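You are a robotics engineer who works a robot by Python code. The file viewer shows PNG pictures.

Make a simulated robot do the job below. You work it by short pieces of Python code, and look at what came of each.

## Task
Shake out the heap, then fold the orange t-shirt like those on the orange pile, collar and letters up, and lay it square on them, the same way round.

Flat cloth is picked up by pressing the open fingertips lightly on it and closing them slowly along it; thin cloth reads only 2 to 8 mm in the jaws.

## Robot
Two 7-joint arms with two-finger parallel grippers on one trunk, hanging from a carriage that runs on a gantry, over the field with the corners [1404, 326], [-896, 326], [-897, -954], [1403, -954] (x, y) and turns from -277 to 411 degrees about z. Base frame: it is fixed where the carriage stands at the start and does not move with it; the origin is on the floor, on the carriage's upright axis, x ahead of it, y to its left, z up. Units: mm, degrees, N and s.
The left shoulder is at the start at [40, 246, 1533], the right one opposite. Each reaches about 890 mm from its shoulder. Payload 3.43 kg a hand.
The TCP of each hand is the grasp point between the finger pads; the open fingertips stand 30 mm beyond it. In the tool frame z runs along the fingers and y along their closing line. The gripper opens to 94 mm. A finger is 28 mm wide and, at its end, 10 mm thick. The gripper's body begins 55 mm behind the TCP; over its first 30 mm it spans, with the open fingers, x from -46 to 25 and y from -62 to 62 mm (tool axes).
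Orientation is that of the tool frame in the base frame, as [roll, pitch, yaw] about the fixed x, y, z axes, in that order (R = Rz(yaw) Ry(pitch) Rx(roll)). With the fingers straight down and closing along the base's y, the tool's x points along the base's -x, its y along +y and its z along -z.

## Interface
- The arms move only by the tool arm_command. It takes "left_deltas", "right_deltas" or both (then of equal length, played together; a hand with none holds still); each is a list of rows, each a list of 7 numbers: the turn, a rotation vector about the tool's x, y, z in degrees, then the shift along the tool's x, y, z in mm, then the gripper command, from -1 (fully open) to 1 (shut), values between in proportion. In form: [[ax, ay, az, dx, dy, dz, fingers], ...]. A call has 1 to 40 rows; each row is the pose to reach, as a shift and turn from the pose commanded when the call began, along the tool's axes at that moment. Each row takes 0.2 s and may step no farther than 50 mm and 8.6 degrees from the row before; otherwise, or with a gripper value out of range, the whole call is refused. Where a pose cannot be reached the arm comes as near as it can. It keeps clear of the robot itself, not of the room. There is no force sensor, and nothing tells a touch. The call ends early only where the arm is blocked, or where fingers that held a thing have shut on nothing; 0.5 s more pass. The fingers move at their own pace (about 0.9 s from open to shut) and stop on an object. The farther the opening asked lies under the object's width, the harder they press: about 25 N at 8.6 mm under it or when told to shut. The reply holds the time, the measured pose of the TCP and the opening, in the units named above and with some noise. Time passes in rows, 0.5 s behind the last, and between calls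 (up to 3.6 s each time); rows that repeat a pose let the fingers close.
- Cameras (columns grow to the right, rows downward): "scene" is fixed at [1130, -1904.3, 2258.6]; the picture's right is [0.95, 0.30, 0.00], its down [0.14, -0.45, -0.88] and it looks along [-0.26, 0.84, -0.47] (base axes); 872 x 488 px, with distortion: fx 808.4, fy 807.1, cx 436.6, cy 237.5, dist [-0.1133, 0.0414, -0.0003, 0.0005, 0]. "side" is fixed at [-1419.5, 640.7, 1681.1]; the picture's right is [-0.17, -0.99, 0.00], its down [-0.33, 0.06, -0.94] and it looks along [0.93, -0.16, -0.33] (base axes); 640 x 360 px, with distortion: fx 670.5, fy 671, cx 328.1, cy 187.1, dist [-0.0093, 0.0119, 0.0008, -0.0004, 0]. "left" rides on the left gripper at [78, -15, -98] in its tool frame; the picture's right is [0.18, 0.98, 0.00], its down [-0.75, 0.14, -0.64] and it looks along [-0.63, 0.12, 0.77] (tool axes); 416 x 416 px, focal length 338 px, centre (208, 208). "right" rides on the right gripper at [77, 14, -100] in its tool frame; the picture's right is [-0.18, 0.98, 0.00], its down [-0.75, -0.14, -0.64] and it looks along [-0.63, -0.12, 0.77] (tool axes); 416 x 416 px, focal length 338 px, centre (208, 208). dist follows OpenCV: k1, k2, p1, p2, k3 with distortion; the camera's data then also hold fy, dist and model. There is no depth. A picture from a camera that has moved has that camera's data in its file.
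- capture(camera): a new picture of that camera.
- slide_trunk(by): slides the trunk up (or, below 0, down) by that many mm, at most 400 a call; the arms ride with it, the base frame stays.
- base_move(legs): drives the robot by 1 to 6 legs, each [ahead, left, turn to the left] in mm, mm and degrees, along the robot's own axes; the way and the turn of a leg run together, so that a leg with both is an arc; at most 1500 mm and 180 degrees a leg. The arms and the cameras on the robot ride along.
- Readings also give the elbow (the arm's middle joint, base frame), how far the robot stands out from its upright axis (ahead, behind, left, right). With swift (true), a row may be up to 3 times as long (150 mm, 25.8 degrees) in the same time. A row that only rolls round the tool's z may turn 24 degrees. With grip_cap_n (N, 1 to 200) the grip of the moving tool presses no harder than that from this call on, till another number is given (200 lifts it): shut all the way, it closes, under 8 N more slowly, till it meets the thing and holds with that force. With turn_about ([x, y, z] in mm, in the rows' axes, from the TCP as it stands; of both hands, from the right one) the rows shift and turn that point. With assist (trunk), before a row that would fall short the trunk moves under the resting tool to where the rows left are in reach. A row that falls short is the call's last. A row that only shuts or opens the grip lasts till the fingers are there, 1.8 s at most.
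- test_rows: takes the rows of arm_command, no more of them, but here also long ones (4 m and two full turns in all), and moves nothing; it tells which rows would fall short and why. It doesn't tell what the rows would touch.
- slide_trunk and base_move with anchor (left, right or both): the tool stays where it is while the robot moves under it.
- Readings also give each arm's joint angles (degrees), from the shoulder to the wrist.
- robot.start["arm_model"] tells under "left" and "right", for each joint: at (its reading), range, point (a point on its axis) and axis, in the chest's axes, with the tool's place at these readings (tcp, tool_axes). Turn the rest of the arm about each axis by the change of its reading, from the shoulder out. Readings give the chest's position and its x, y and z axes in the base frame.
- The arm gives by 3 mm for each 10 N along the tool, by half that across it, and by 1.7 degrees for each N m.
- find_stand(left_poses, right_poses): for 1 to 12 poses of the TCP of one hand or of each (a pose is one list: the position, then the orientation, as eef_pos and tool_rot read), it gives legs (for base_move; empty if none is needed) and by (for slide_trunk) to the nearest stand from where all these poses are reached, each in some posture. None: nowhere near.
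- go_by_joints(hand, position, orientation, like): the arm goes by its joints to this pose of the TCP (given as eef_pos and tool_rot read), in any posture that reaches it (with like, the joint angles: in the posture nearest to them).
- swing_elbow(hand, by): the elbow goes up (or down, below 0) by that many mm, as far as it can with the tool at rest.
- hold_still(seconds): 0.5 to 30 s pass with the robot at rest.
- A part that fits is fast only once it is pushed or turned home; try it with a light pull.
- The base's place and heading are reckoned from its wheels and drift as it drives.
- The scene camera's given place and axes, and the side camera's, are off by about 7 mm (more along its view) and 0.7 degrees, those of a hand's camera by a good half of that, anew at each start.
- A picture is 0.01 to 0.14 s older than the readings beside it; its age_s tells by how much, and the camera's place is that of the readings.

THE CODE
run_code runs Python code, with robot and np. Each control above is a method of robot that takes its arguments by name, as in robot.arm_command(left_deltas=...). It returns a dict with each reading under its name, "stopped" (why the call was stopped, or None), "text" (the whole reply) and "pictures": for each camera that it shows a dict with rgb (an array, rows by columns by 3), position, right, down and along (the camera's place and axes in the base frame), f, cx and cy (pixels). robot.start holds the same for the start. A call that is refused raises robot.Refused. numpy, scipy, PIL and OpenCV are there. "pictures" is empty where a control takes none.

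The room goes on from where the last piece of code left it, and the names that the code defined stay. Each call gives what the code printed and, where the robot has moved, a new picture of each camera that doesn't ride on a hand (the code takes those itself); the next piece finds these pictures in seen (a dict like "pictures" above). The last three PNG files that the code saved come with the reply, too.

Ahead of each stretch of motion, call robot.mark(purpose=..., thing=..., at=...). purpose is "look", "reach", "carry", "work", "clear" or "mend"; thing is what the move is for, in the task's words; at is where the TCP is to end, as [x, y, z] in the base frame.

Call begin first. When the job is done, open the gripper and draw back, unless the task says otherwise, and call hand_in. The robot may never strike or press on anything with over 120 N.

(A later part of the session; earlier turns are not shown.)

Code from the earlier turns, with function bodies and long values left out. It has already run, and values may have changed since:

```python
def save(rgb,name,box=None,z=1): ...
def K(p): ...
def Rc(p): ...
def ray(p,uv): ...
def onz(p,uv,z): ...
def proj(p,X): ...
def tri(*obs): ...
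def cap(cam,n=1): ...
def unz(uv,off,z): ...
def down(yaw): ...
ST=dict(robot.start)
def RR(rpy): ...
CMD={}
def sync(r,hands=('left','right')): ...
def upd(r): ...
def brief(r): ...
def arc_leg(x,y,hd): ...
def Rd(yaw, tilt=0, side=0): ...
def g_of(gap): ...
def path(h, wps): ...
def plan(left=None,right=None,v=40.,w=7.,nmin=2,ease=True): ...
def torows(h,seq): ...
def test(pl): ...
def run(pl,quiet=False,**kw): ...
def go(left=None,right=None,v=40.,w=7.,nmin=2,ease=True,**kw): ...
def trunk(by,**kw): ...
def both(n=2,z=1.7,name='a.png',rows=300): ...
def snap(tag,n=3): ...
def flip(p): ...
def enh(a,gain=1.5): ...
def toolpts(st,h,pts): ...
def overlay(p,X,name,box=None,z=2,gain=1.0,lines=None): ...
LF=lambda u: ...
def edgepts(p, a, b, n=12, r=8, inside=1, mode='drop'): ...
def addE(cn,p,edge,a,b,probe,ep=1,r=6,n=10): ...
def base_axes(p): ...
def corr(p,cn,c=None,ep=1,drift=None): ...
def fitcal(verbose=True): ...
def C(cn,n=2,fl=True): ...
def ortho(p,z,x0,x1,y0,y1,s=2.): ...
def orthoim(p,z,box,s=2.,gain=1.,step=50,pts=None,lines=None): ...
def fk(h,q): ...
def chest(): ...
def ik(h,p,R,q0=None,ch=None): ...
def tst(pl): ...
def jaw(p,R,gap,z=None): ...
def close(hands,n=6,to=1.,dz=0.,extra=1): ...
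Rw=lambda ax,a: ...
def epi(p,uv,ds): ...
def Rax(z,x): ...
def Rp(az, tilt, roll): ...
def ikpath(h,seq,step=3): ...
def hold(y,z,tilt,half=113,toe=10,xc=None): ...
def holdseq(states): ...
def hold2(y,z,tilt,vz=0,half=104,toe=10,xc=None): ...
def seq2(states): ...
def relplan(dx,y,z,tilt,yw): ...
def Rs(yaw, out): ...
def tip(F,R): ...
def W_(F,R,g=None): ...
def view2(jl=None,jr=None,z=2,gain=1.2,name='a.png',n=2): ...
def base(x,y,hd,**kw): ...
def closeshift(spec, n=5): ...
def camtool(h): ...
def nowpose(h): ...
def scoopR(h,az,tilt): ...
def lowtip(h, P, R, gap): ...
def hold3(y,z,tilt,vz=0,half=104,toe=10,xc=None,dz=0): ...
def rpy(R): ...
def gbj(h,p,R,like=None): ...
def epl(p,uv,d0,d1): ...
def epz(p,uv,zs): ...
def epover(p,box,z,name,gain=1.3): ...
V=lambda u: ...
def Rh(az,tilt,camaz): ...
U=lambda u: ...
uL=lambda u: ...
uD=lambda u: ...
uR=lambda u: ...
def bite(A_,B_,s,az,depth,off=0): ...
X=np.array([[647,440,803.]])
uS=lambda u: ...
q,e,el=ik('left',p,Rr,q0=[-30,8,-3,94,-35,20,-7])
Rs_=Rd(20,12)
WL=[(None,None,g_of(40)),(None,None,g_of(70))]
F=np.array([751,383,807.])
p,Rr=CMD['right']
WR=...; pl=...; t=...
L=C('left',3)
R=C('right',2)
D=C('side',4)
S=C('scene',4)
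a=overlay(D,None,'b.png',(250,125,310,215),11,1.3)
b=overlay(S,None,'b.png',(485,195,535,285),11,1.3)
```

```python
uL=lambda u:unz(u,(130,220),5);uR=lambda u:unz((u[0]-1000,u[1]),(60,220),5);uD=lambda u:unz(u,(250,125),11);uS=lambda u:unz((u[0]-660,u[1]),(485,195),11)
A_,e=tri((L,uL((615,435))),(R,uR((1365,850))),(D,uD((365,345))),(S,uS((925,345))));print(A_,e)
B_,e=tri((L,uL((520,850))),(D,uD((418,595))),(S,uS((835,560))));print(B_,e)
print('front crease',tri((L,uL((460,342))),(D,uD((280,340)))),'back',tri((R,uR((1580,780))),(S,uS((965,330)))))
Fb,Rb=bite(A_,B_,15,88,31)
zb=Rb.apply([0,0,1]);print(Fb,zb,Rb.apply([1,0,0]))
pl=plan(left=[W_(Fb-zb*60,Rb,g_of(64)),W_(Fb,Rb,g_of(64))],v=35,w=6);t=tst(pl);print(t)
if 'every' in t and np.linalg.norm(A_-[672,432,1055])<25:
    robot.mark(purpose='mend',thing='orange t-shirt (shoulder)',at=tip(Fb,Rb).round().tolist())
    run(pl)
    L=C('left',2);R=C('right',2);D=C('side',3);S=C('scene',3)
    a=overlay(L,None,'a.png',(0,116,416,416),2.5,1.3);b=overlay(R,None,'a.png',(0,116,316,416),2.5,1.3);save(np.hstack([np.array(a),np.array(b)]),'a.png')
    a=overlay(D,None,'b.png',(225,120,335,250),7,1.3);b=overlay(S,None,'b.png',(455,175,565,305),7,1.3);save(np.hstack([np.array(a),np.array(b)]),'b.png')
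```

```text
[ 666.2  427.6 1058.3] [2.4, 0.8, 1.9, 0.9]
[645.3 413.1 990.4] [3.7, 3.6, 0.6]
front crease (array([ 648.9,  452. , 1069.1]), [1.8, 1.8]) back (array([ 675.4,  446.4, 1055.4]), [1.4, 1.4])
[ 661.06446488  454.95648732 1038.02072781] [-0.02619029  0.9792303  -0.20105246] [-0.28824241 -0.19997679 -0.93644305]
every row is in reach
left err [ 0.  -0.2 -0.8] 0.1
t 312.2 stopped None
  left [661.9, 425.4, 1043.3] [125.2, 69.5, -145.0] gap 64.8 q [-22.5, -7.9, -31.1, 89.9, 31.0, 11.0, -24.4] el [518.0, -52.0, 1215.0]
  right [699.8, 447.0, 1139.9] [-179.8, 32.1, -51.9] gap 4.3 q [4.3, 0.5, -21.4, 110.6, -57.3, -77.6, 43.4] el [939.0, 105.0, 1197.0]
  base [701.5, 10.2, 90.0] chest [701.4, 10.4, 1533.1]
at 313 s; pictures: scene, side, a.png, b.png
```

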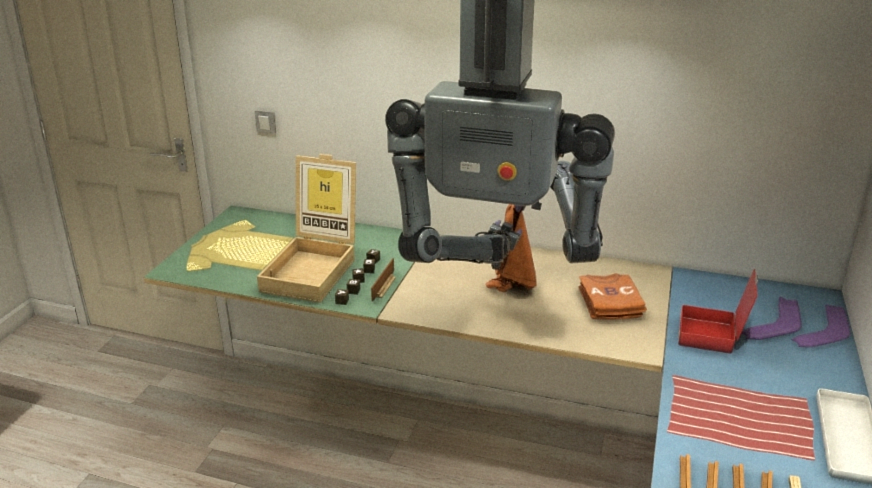

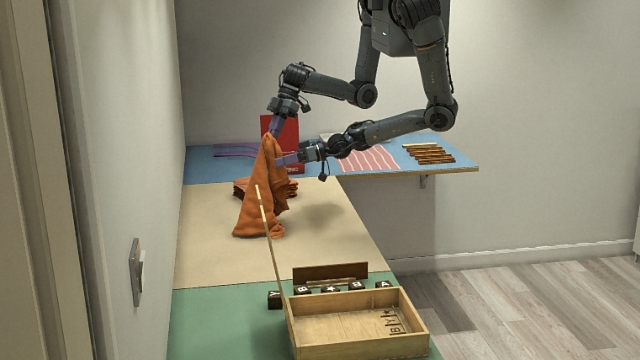

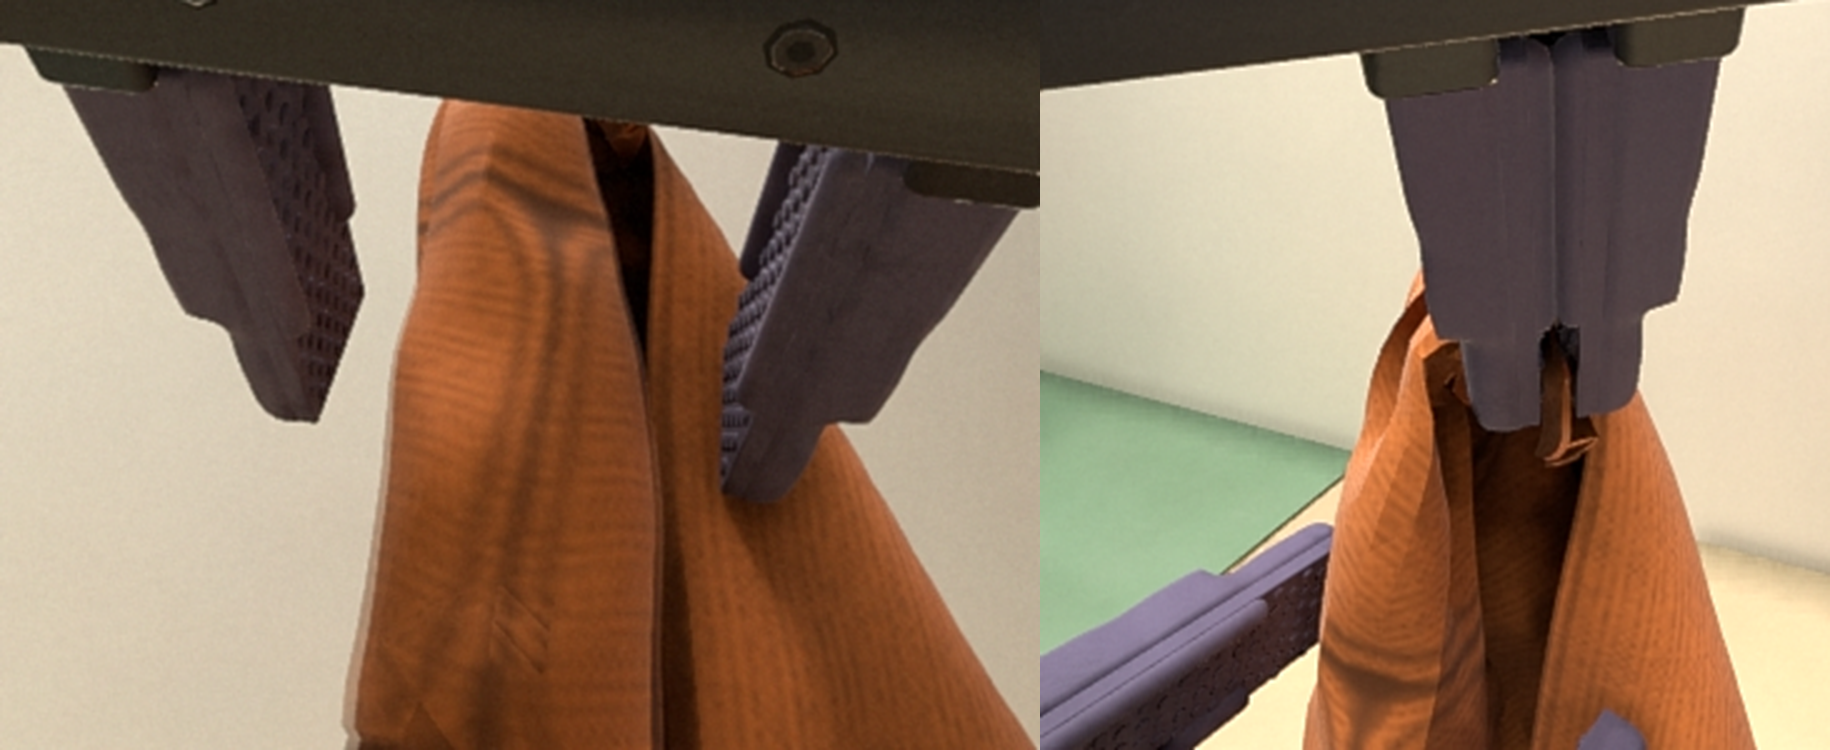

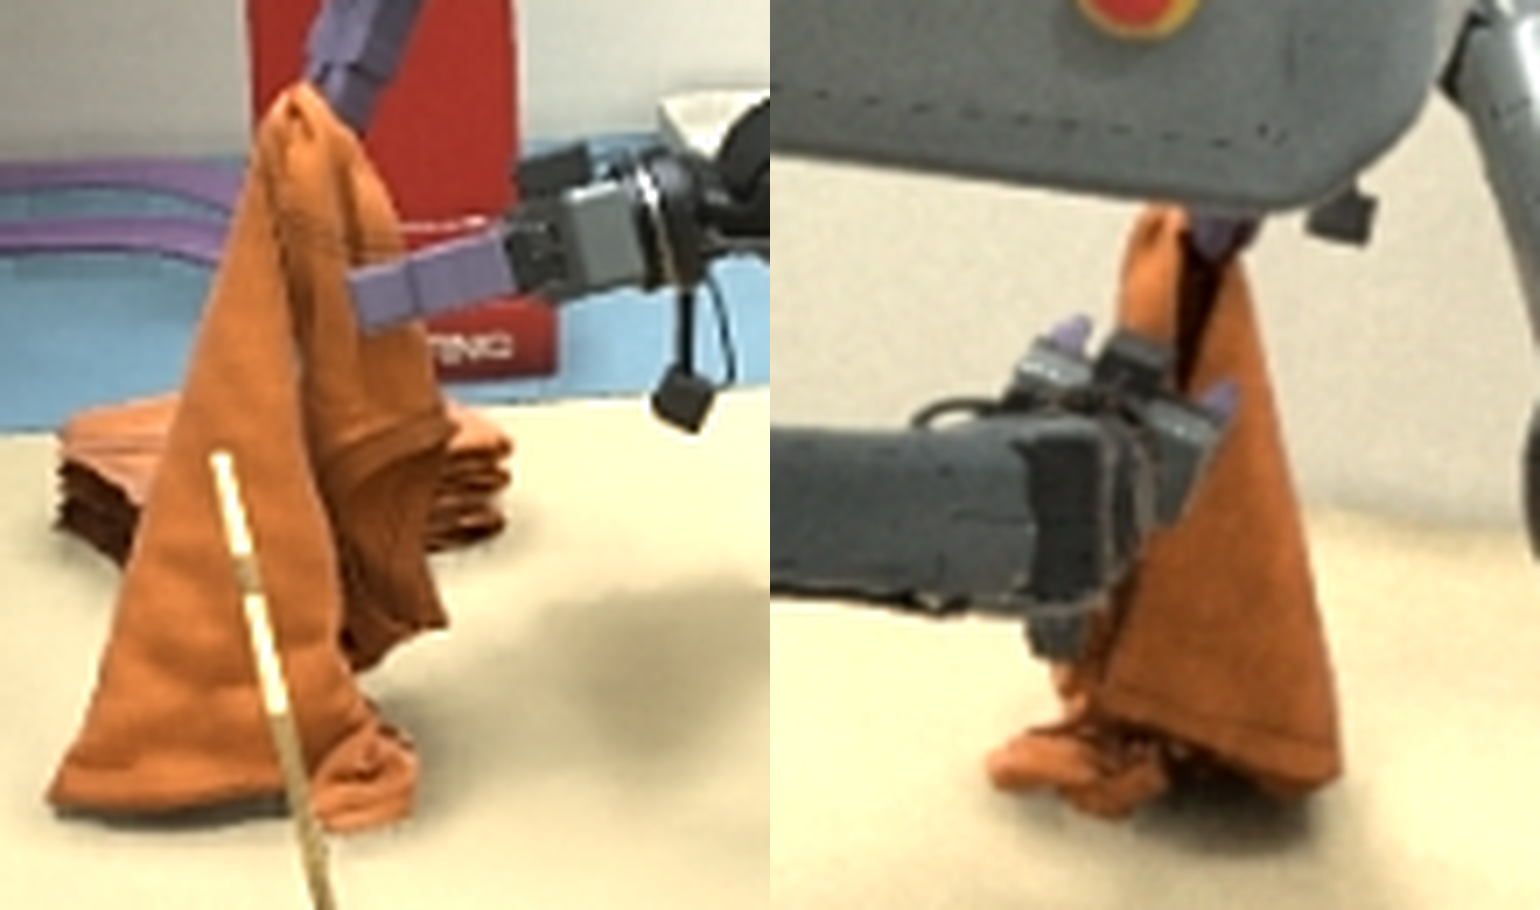

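```python
p,Rr=CMD['left']
run({'left':[(p+[-2,-1,0],Rr,0.2),(p+[-3,-1,0],Rr,1.)]})
if ST['left_finger_gap']>12: run({'left':[CMD['left']+(1.,)]})
if ST['left_finger_gap']>5.5:
    pr0,Rr0=CMD['right']
    run({'right':[(pr0,Rr0,g_of(36))]},grip_cap_n=200)
    pl0,Rl0=CMD['left']
    WL=[(pl0+[-12,0,5],Rl0,1),W_([610,465,1090],Rd(-88,62),1),W_([570,472,1140],Rd(-82,48),1)]
    WR=[(pr0+[55,-45,30],Rd(-50,36),g_of(50)),([815,335,1040],Rd(-48,40),g_of(56)),W_([722,358,875],Rd(-48,36),g_of(60))]
    pl=plan(left=WL,right=WR,w=6);t=tst(pl);print(len(pl['left']),t)
    if 'every' in t:
        robot.mark(purpose='mend',thing='orange t-shirt (sleeve that stays on the table)',at=WR[-1][0].round().tolist())
        run(pl)
L=C('left',2);R=C('right',3);D=C('side',3);S=C('scene',3)
overlay(R,X,'a.png',(0,116,416,416),3,1.3)
a=overlay(D,X,'b.png',(225,120,335,250),7,1.3);b=overlay(S,X,'b.png',(455,175,565,305),7,1.3);save(np.hstack([np.array(a),np.array(b)]),'b.png')
```

```text
left err [ 0.3 -0.3 -1.1] 0.2
t 319.1 stopped None
  left [659.2, 424.3, 1043.0] [125.3, 69.4, -145.1] gap 7.1 q [-22.8, -7.5, -31.0, 90.3, 30.9, 10.8, -24.3] el [515.0, -54.0, 1215.0]
  right [699.8, 447.1, 1139.9] [-179.9, 32.1, -51.9] gap 4.3 q [4.3, 0.5, -21.4, 110.6, -57.3, -77.6, 43.4] el [939.0, 105.0, 1197.0]
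  base [701.5, 10.2, 90.0] chest [701.4, 10.5, 1533.1]
right err [ 0.1 -0.4 -0. ] 0.1
t 320.0 stopped None
  left [659.2, 424.3, 1042.9] [125.3, 69.4, -145.1] gap 7.1 q [-22.8, -7.5, -31.0, 90.3, 30.9, 10.8, -24.3] el [515.0, -54.0, 1215.0]
  right [699.9, 447.1, 1140.4] [-179.9, 32.1, -51.9] gap 36.3 q [4.2, 0.3, -21.3, 110.6, -57.5, -77.8, 43.4] el [938.0, 105.0, 1197.0]
  base [701.5, 10.2, 90.0] chest [701.3, 10.5, 1533.1]
11 every row is in reach
left err [-0.1 -0.3 -1.4] 0.2
right err [-0.3 -0.4 -0.4] 0.2
t 324.5 stopped None
  left [573.0, 449.6, 1158.7] [179.8, 47.9, -82.1] gap 7.1 q [-13.6, -9.5, -31.0, 121.2, 61.9, -46.7, -39.5] el [527.0, -2.0, 1205.0]
  right [733.5, 344.5, 898.9] [-179.8, 36.0, -47.9] gap 59.8 q [9.8, 29.2, -71.7, 89.0, 2.7, -33.6, 34.0] el [1087.0, 113.0, 1230.0]
  base [701.5, 10.2, 90.0] chest [701.4, 10.4, 1533.7]
at 325 s; pictures: scene, side, a.png, b.png
```

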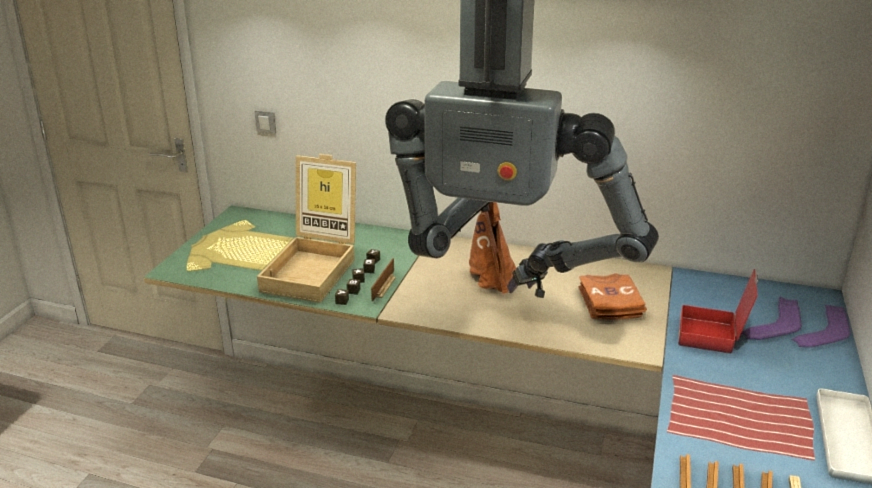

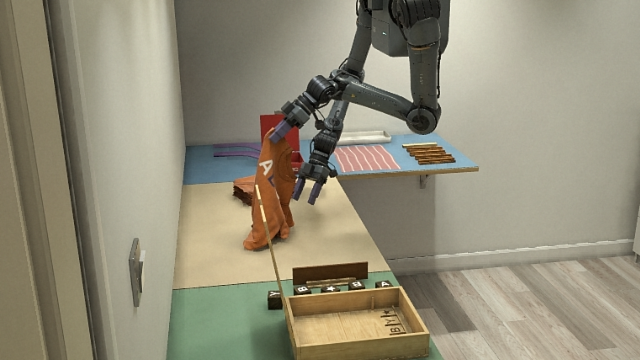

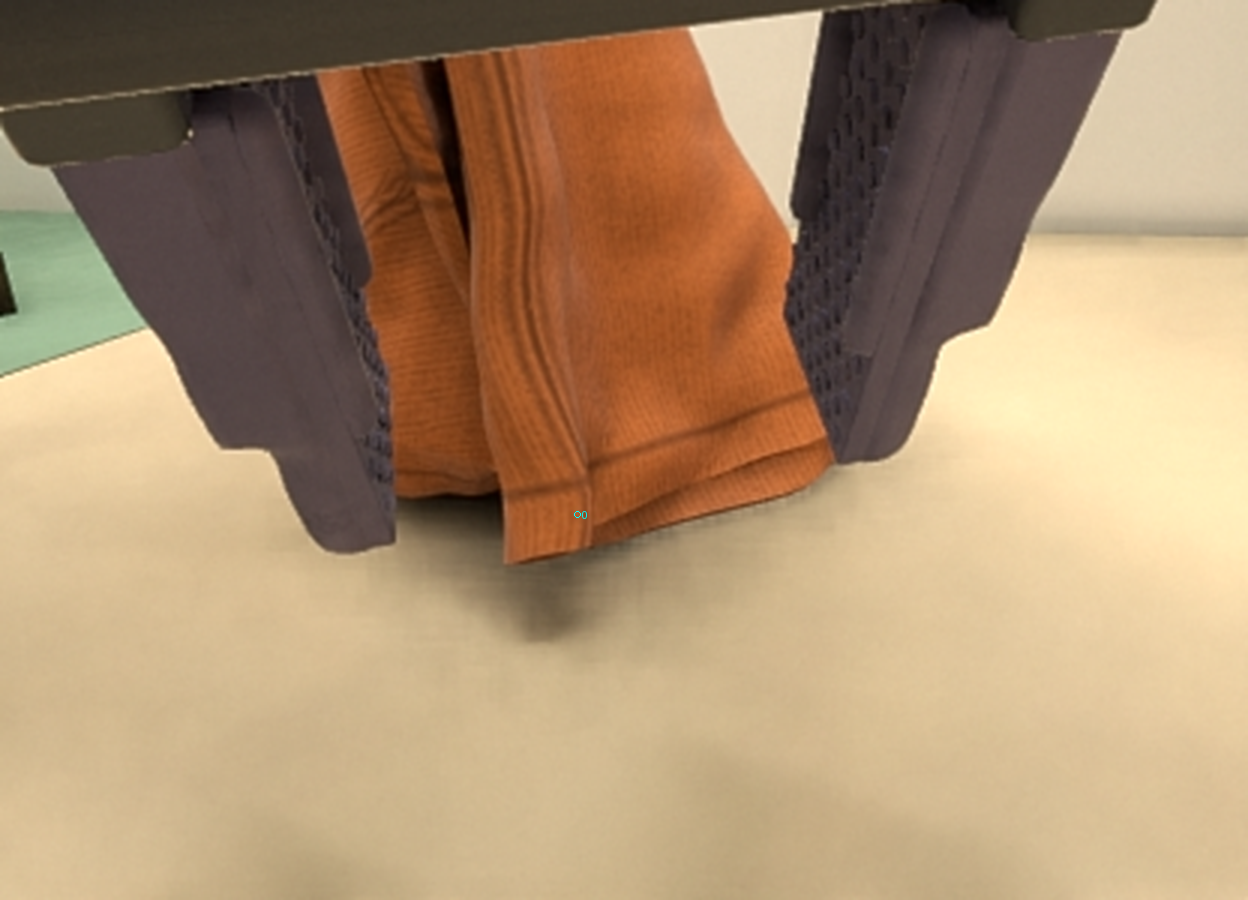

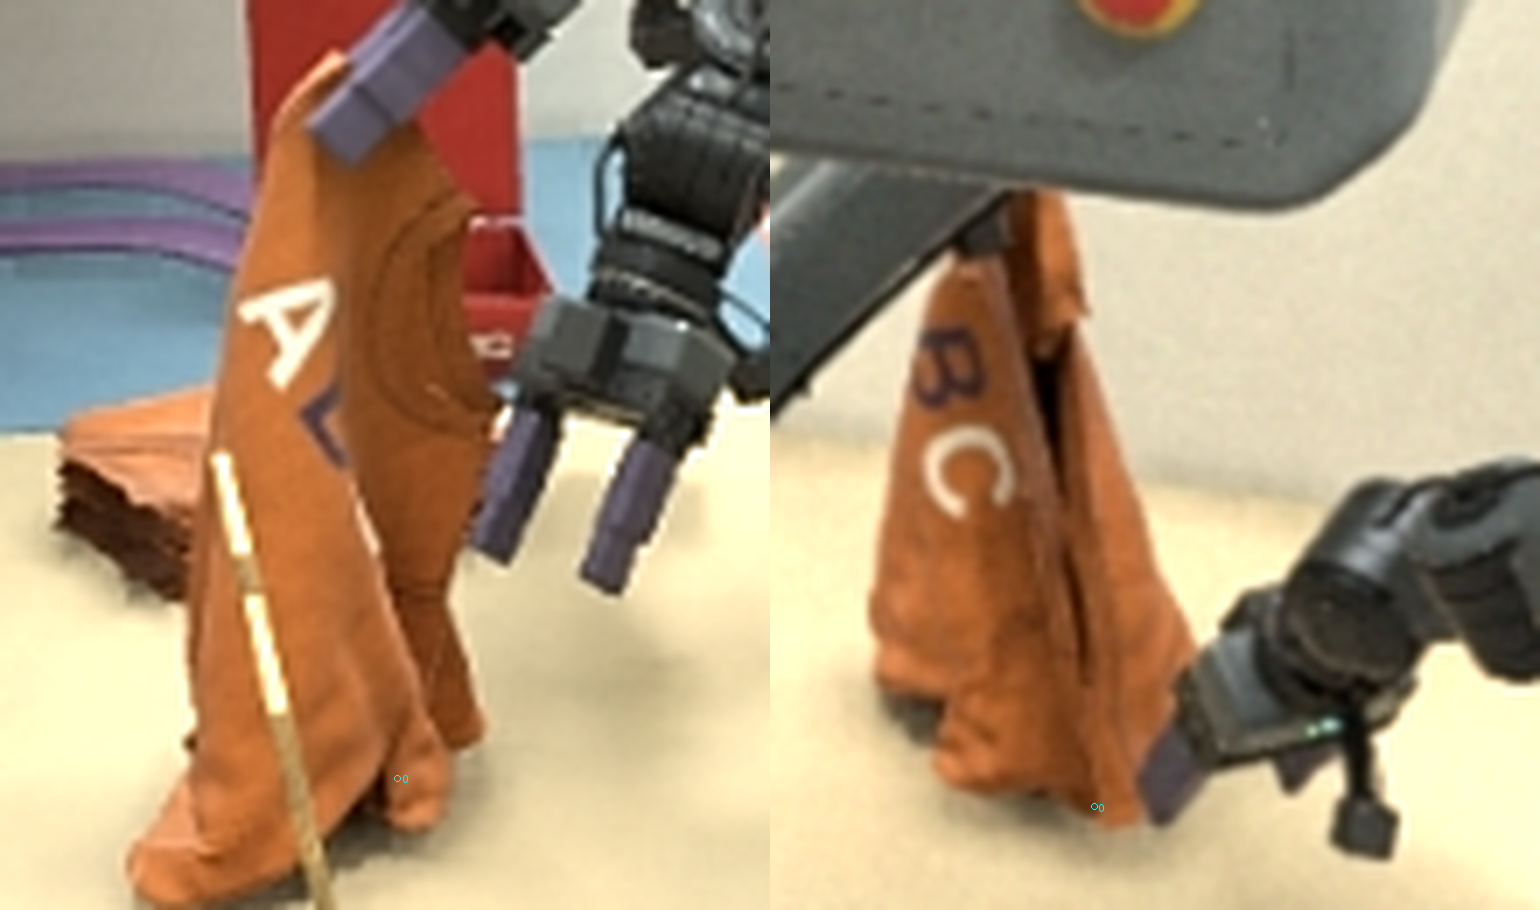

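```python
RL=Rw('x',22)*Rd(-18,12)
WL=[W_([520,440,1125],Rw('x',15)*Rd(-50,28),1),W_([470,415,1092],RL,1)]
WR=[W_([722,358,875],Rd(-48,36),g_of(60)),W_([712,380,885],Rd(-30,36),g_of(60))]
pl=plan(left=WL,right=WR,w=6);t=tst(pl);print(len(pl['left']),t)
if 'every' in t:
    robot.mark(purpose='mend',thing='orange t-shirt (swing the body clear of the sleeve)',at=WL[-1][0].round().tolist())
    run(pl)
L=C('left',2);R=C('right',3);D=C('side',3);S=C('scene',3)
overlay(R,X,'a.png',(0,116,416,416),3,1.3)
a=overlay(D,X,'b.png',(225,130,335,260),7,1.3);b=overlay(S,X,'b.png',(435,180,545,310),7,1.3);save(np.hstack([np.array(a),np.array(b)]),'b.png')
```

```text
13 left hand would fall short: row 5, 6, 7, 8, 9, 10, 11, 12, 13 (row 5: the arm would meet the robot's body; short by 4.0 mm and 3.0 degrees; another posture of the arm reaches the last pose; with assist the robot looks for a place from which the rows are in reach)
at 325 s; pictures: scene, side, a.png, b.png
```

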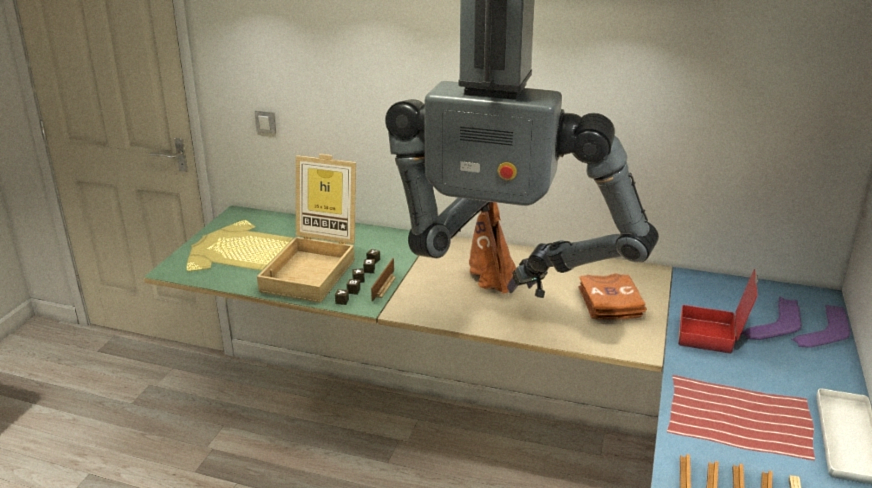

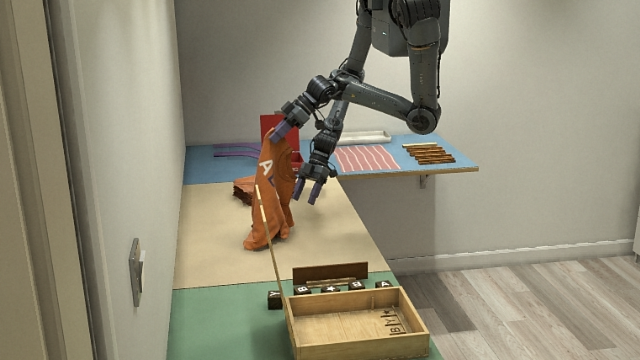

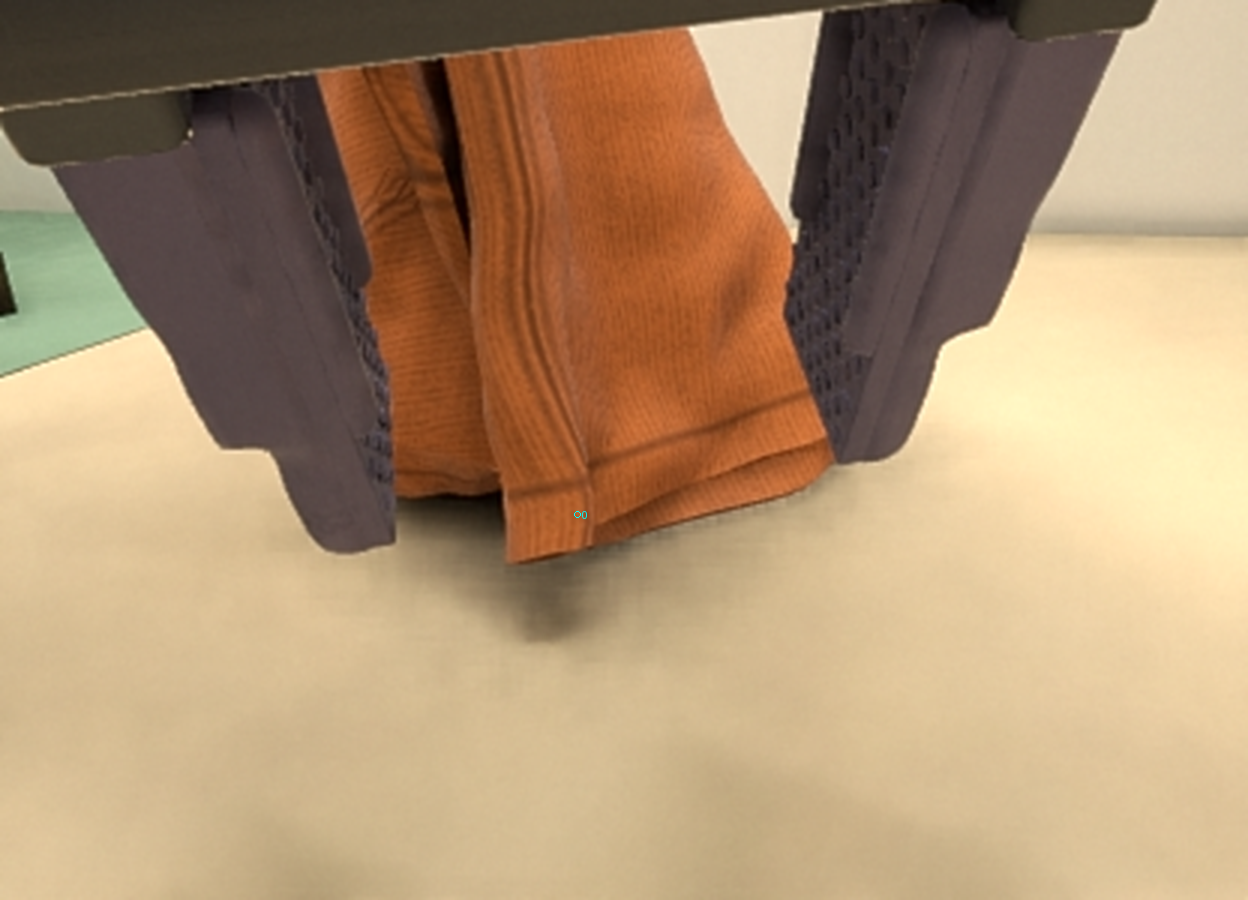

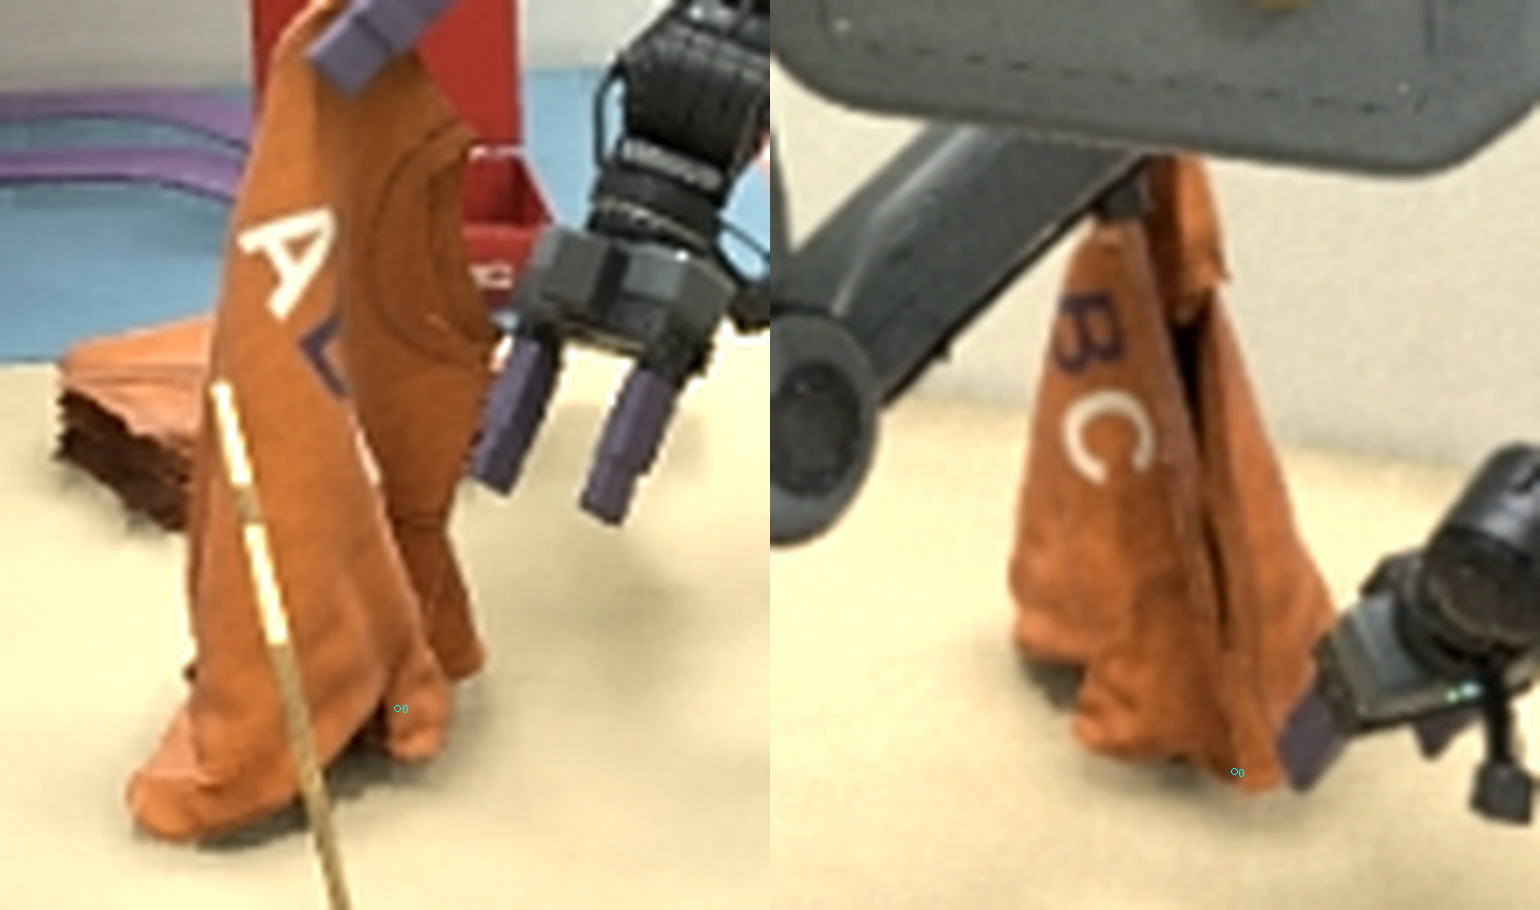

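```python
for RL,Fp in [(Rw('x',45)*Rd(-20,0),[470,440,1095]),(Rw('x',40)*Rd(-10,-10),[470,440,1095]),(Rw('x',45)*Rd(-5,-15),[470,430,1095])]:
    WL=[W_(Fp,RL,1)]
    pl=plan(left=WL,right=WR[1:],w=6);t=tst(pl);print(len(pl['left']),t[:200],ik('left',*WL[0][:2]))
```

```text
12 every row is in reach (array([-27., -11.,   2., 127.,   3., -55.,  56.]), 0.1, array([ 520.,  -74., 1224.]))
14 left hand would fall short: row 10 (row 10: the arm would meet the robot's body; short by 9.0 mm and 6.0 degrees; another posture of the arm reaches the last pose; with assist the robot looks for a pl (array([ -2., -22.,   8., 122.,  83., -87., -23.]), 24.6, array([ 578.,   73., 1217.]))
15 left hand would fall short: row 10 (row 10: the arm would meet the robot's body; short by 9.0 mm and 6.0 degrees; another posture of the arm reaches the last pose; with assist the robot looks for a pl (array([ -1., -22.,  14., 123.,  83., -98., -25.]), 35.1, array([ 575.,   74., 1216.]))
at 325 s; pictures: scene, side
```

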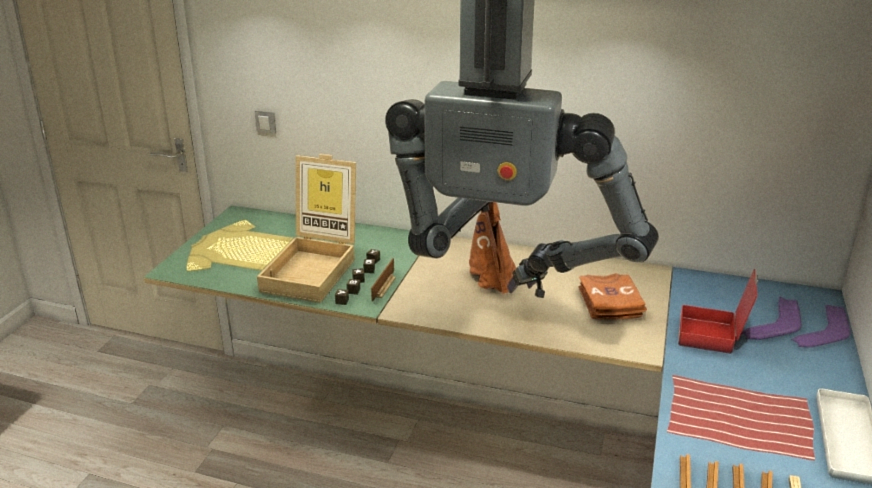

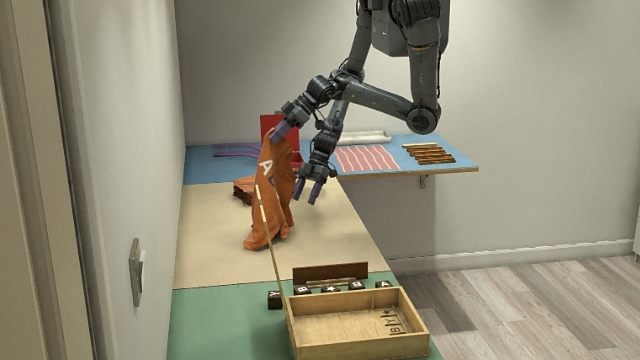

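```python
WL=[W_([470,440,1095],Rw('x',45)*Rd(-20,0),1)]
robot.mark(purpose='mend',thing='orange t-shirt (swing the body clear of the sleeve)',at=WL[-1][0].round().tolist())
run(plan(left=WL,right=WR[1:],w=6))
L=C('left',2);R=C('right',3);D=C('side',3);S=C('scene',3)
overlay(R,X,'a.png',(0,116,416,416),3,1.3)
a=overlay(D,X,'b.png',(225,130,335,260),7,1.3);b=overlay(S,X,'b.png',(435,180,545,310),7,1.3);save(np.hstack([np.array(a),np.array(b)]),'b.png')
```

```text
left err [ 0.2  0.3 -0.4] 0.2
right err [-0.3  0.5  0.1] 0.2
t 328.1 stopped None
  left [470.2, 419.1, 1115.8] [-136.8, 14.2, -14.5] gap 7.1 q [-27.3, -8.4, -0.1, 127.2, 4.9, -54.6, 57.9] el [505.0, -75.0, 1221.0]
  right [727.0, 371.7, 909.4] [180.0, 35.8, -30.0] gap 59.8 q [19.3, 30.2, -72.4, 85.7, -16.5, -25.2, 33.5] el [1092.0, 161.0, 1246.0]
  base [701.5, 10.2, 90.0] chest [701.4, 10.6, 1533.4]
at 329 s; pictures: scene, side, a.png, b.png
```

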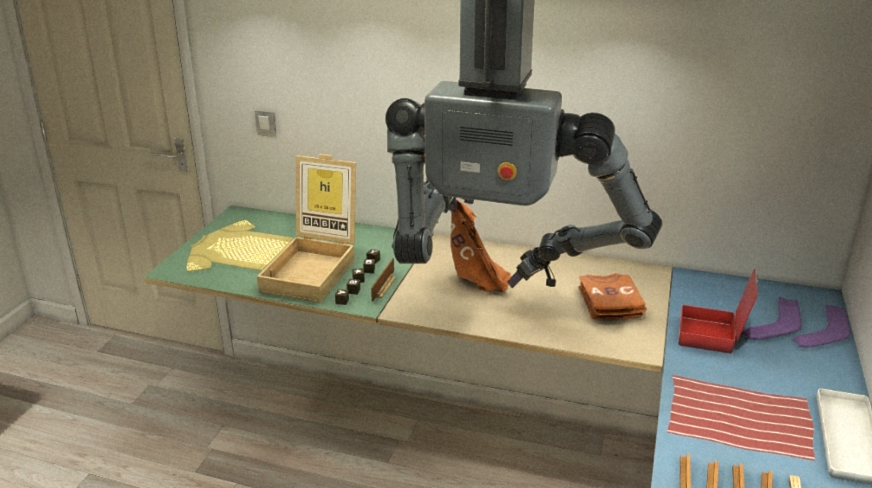

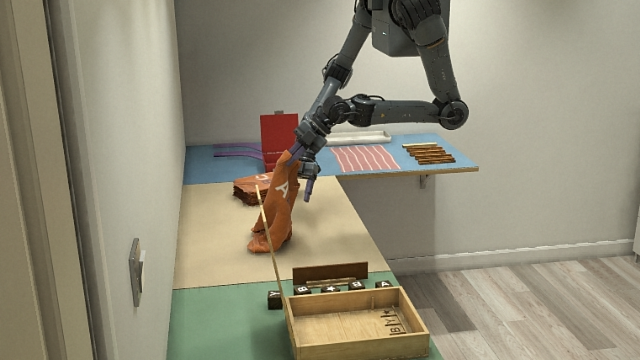

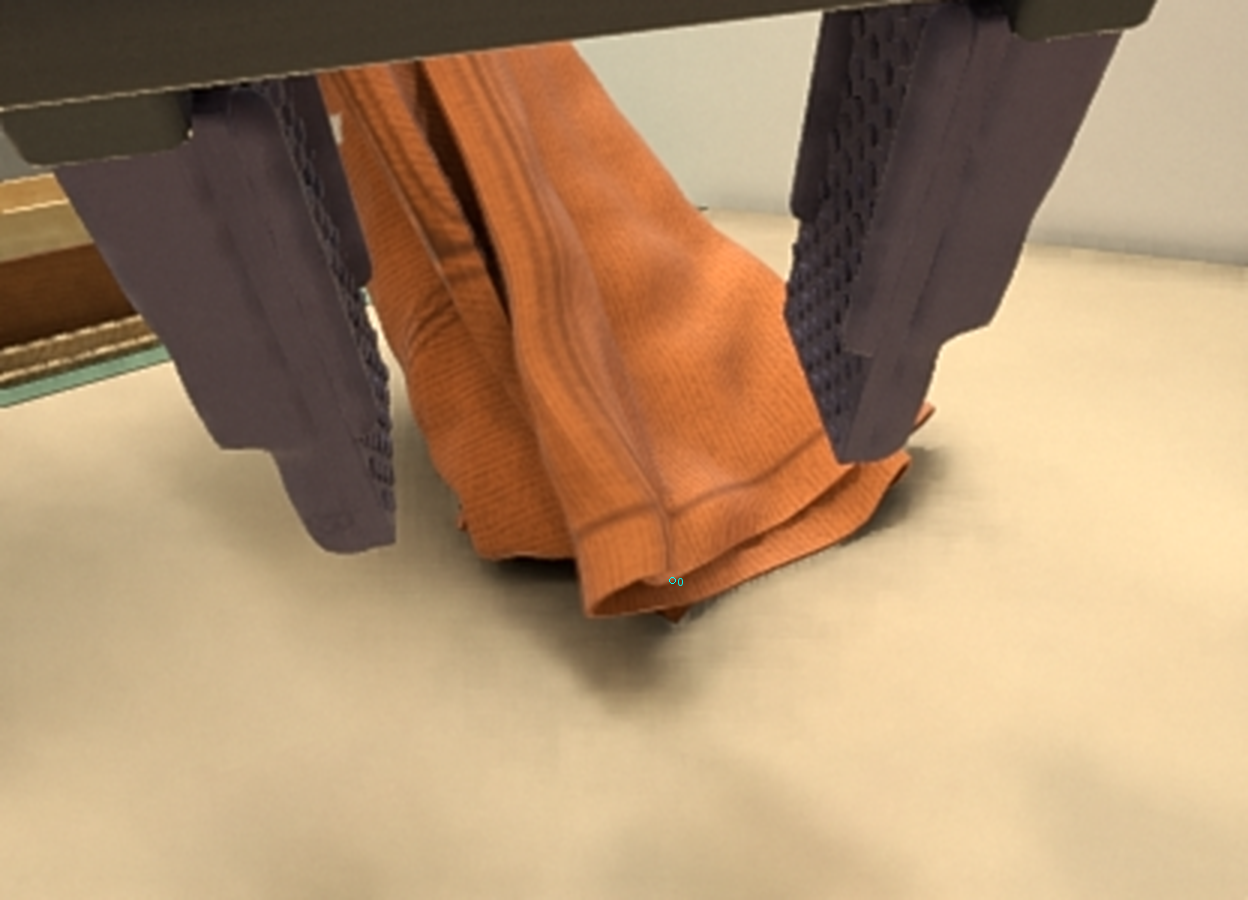

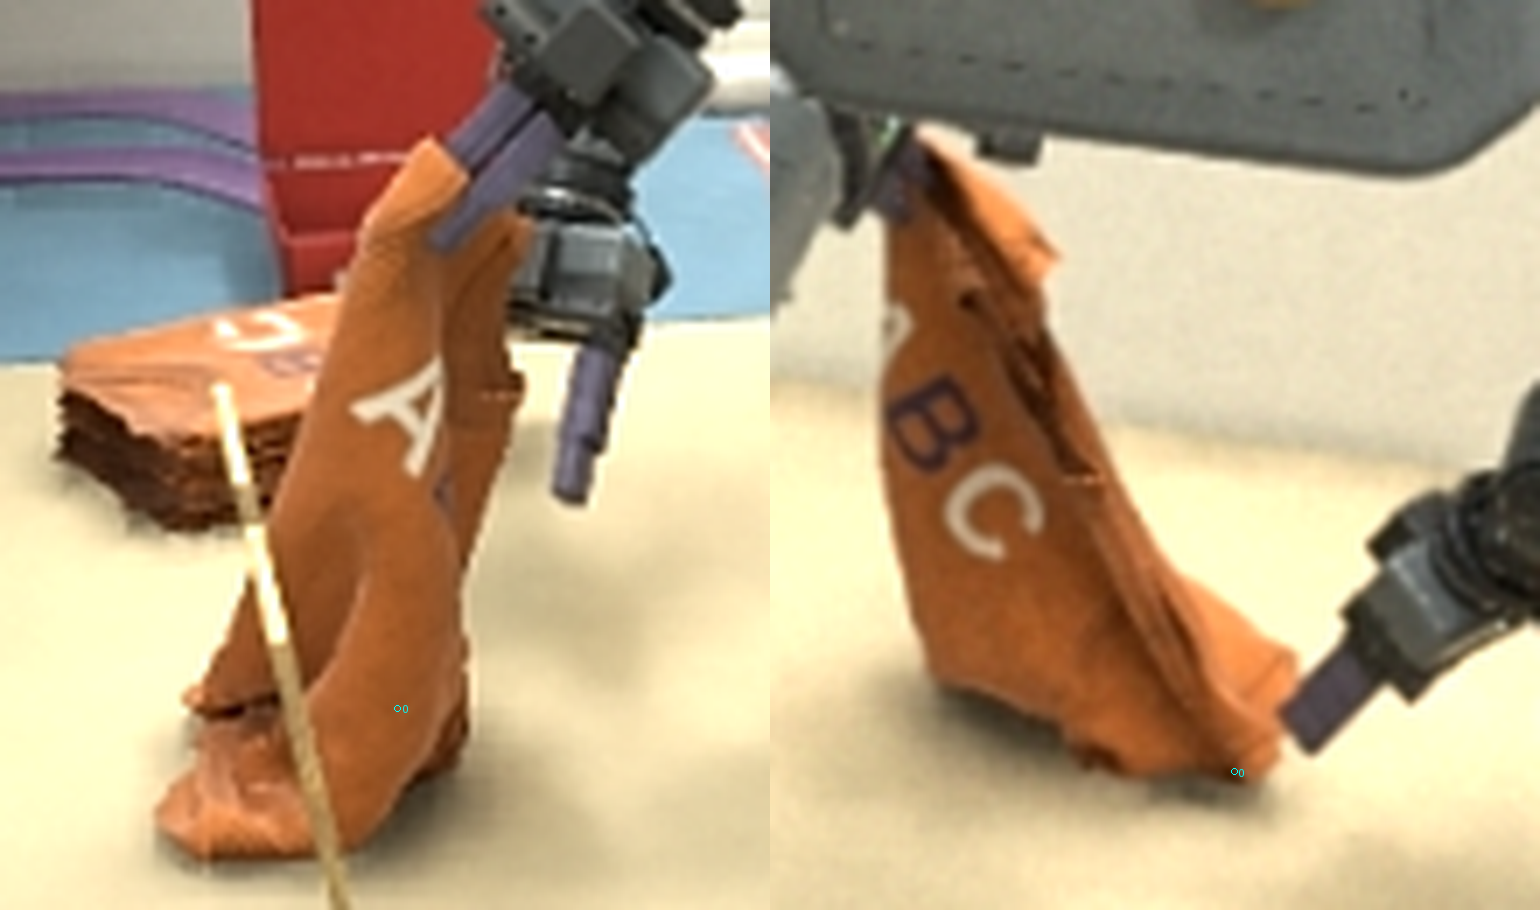

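```python
print(onz(R,unz((680,622),(0,116),3),800))
RP=Rw('x',25)*Rd(30)
W1=[W_([570,410,1010],Rw('x',35)*Rd(5),1)]
W3=[W_([625,350,890],RP,1)]
WR1=[W_([830,420,960],Rd(-65,48),g_of(60))]
pl=plan(left=W1+W3,right=WR1+WR1);print(tst(pl)[:250])
q=None
for p,Rr,g in W1+W3: q,e,el=ik('left',p,Rr,q);print(q,e,el)
```

```text
[658.03430219 432.27829539 800.        ]
every row is in reach
[-25. -11. -18. 114.  34. -50.  67.] 0.0 [ 530.  -64. 1222.]
[-24. -11. -22.  93.  33. -43. 103.] 0.0 [ 533.  -57. 1220.]
at 329 s; pictures: scene, side
```

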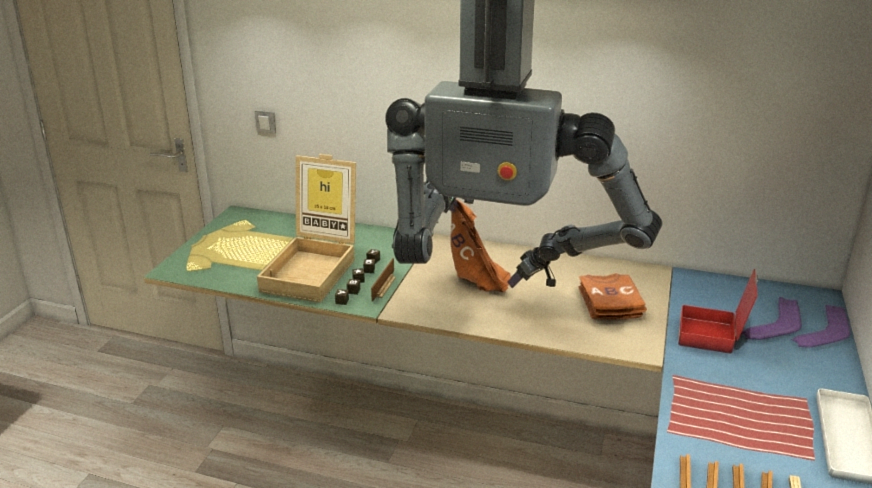

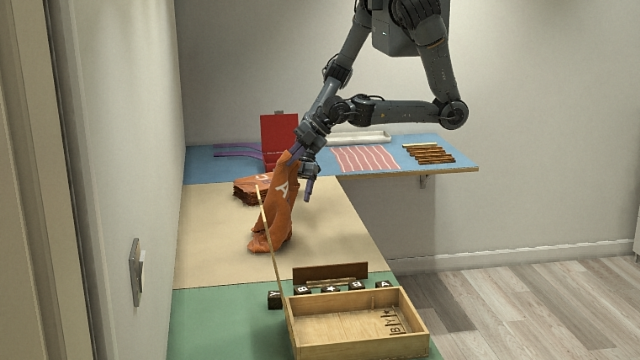

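```python
robot.mark(purpose='mend',thing='orange t-shirt (slide its caught cuff toward the table edge)',at=[625,90,915])
go(left=W1,right=WR1)
base(701,-240,90)
go(left=[W_([625,95,885],RP,1)],right=[W_([800,250,940],Rd(-58,45),g_of(60))])
def look3(Xp=None):
    global L,R,D,S
    L=C('left',2);R=C('right',2);D=C('side',3);S=C('scene',3)
    a=overlay(L,None,'a.png',(0,116,416,416),2,1.3);b=overlay(R,Xp,'a.png',(0,116,416,416),2,1.3);save(np.hstack([np.array(a),np.array(b)]),'a.png')
    overlay(D,Xp,'b.png',(230,160,450,290),6,1.3)
X=np.array([[658,432,800.]])
look3(X)
```

```text
left err [-0.4  0.3 -0.7] 0.5
right err [ 0.1 -0.1  0.4] 0.4
t 330.4 stopped None
  left [569.6, 393.1, 1033.9] [-145.3, -2.9, 3.7] gap 7.1 q [-24.3, -7.2, -20.6, 113.6, 34.9, -51.2, 71.1] el [508.0, -61.0, 1216.0]
  right [839.5, 399.7, 980.5] [-179.6, 48.1, -64.5] gap 59.8 q [4.7, 43.6, -64.9, 103.3, 17.0, -30.6, 38.7] el [1161.0, 86.0, 1270.0]
  base [701.4, 10.2, 90.0] chest [701.4, 10.6, 1533.0]
t 332.6 stopped None
  left [570.0, 140.4, 1033.6] [-145.3, -2.8, 4.2] gap 7.1 q [-24.2, -7.4, -20.8, 113.3, 35.8, -50.9, 70.8] el [510.0, -313.0, 1216.0]
  right [839.6, 146.9, 979.9] [-179.5, 48.1, -64.4] gap 59.8 q [4.8, 43.6, -64.9, 103.2, 16.9, -30.5, 38.7] el [1160.0, -167.0, 1270.0]
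  base [700.1, -244.7, 90.0] chest [701.4, -242.4, 1533.0]
left err [ 0.2 -0.5 -0.4] 0.2
right err [-0.5 -0.4  0.4] 0.2
t 334.2 stopped None
  left [625.2, 81.8, 911.8] [-157.9, -12.3, 27.8] gap 7.1 q [-22.9, -7.8, -25.2, 92.6, 33.6, -43.7, 107.8] el [514.0, -307.0, 1214.0]
  right [810.7, 231.6, 961.6] [179.8, 45.1, -58.3] gap 59.8 q [16.9, 35.1, -62.0, 88.3, -3.0, -27.0, 44.4] el [1120.0, -104.0, 1256.0]
  base [700.1, -245.1, 90.0] chest [701.3, -243.0, 1532.7]
at 335 s; pictures: scene, side, a.png, b.png
```

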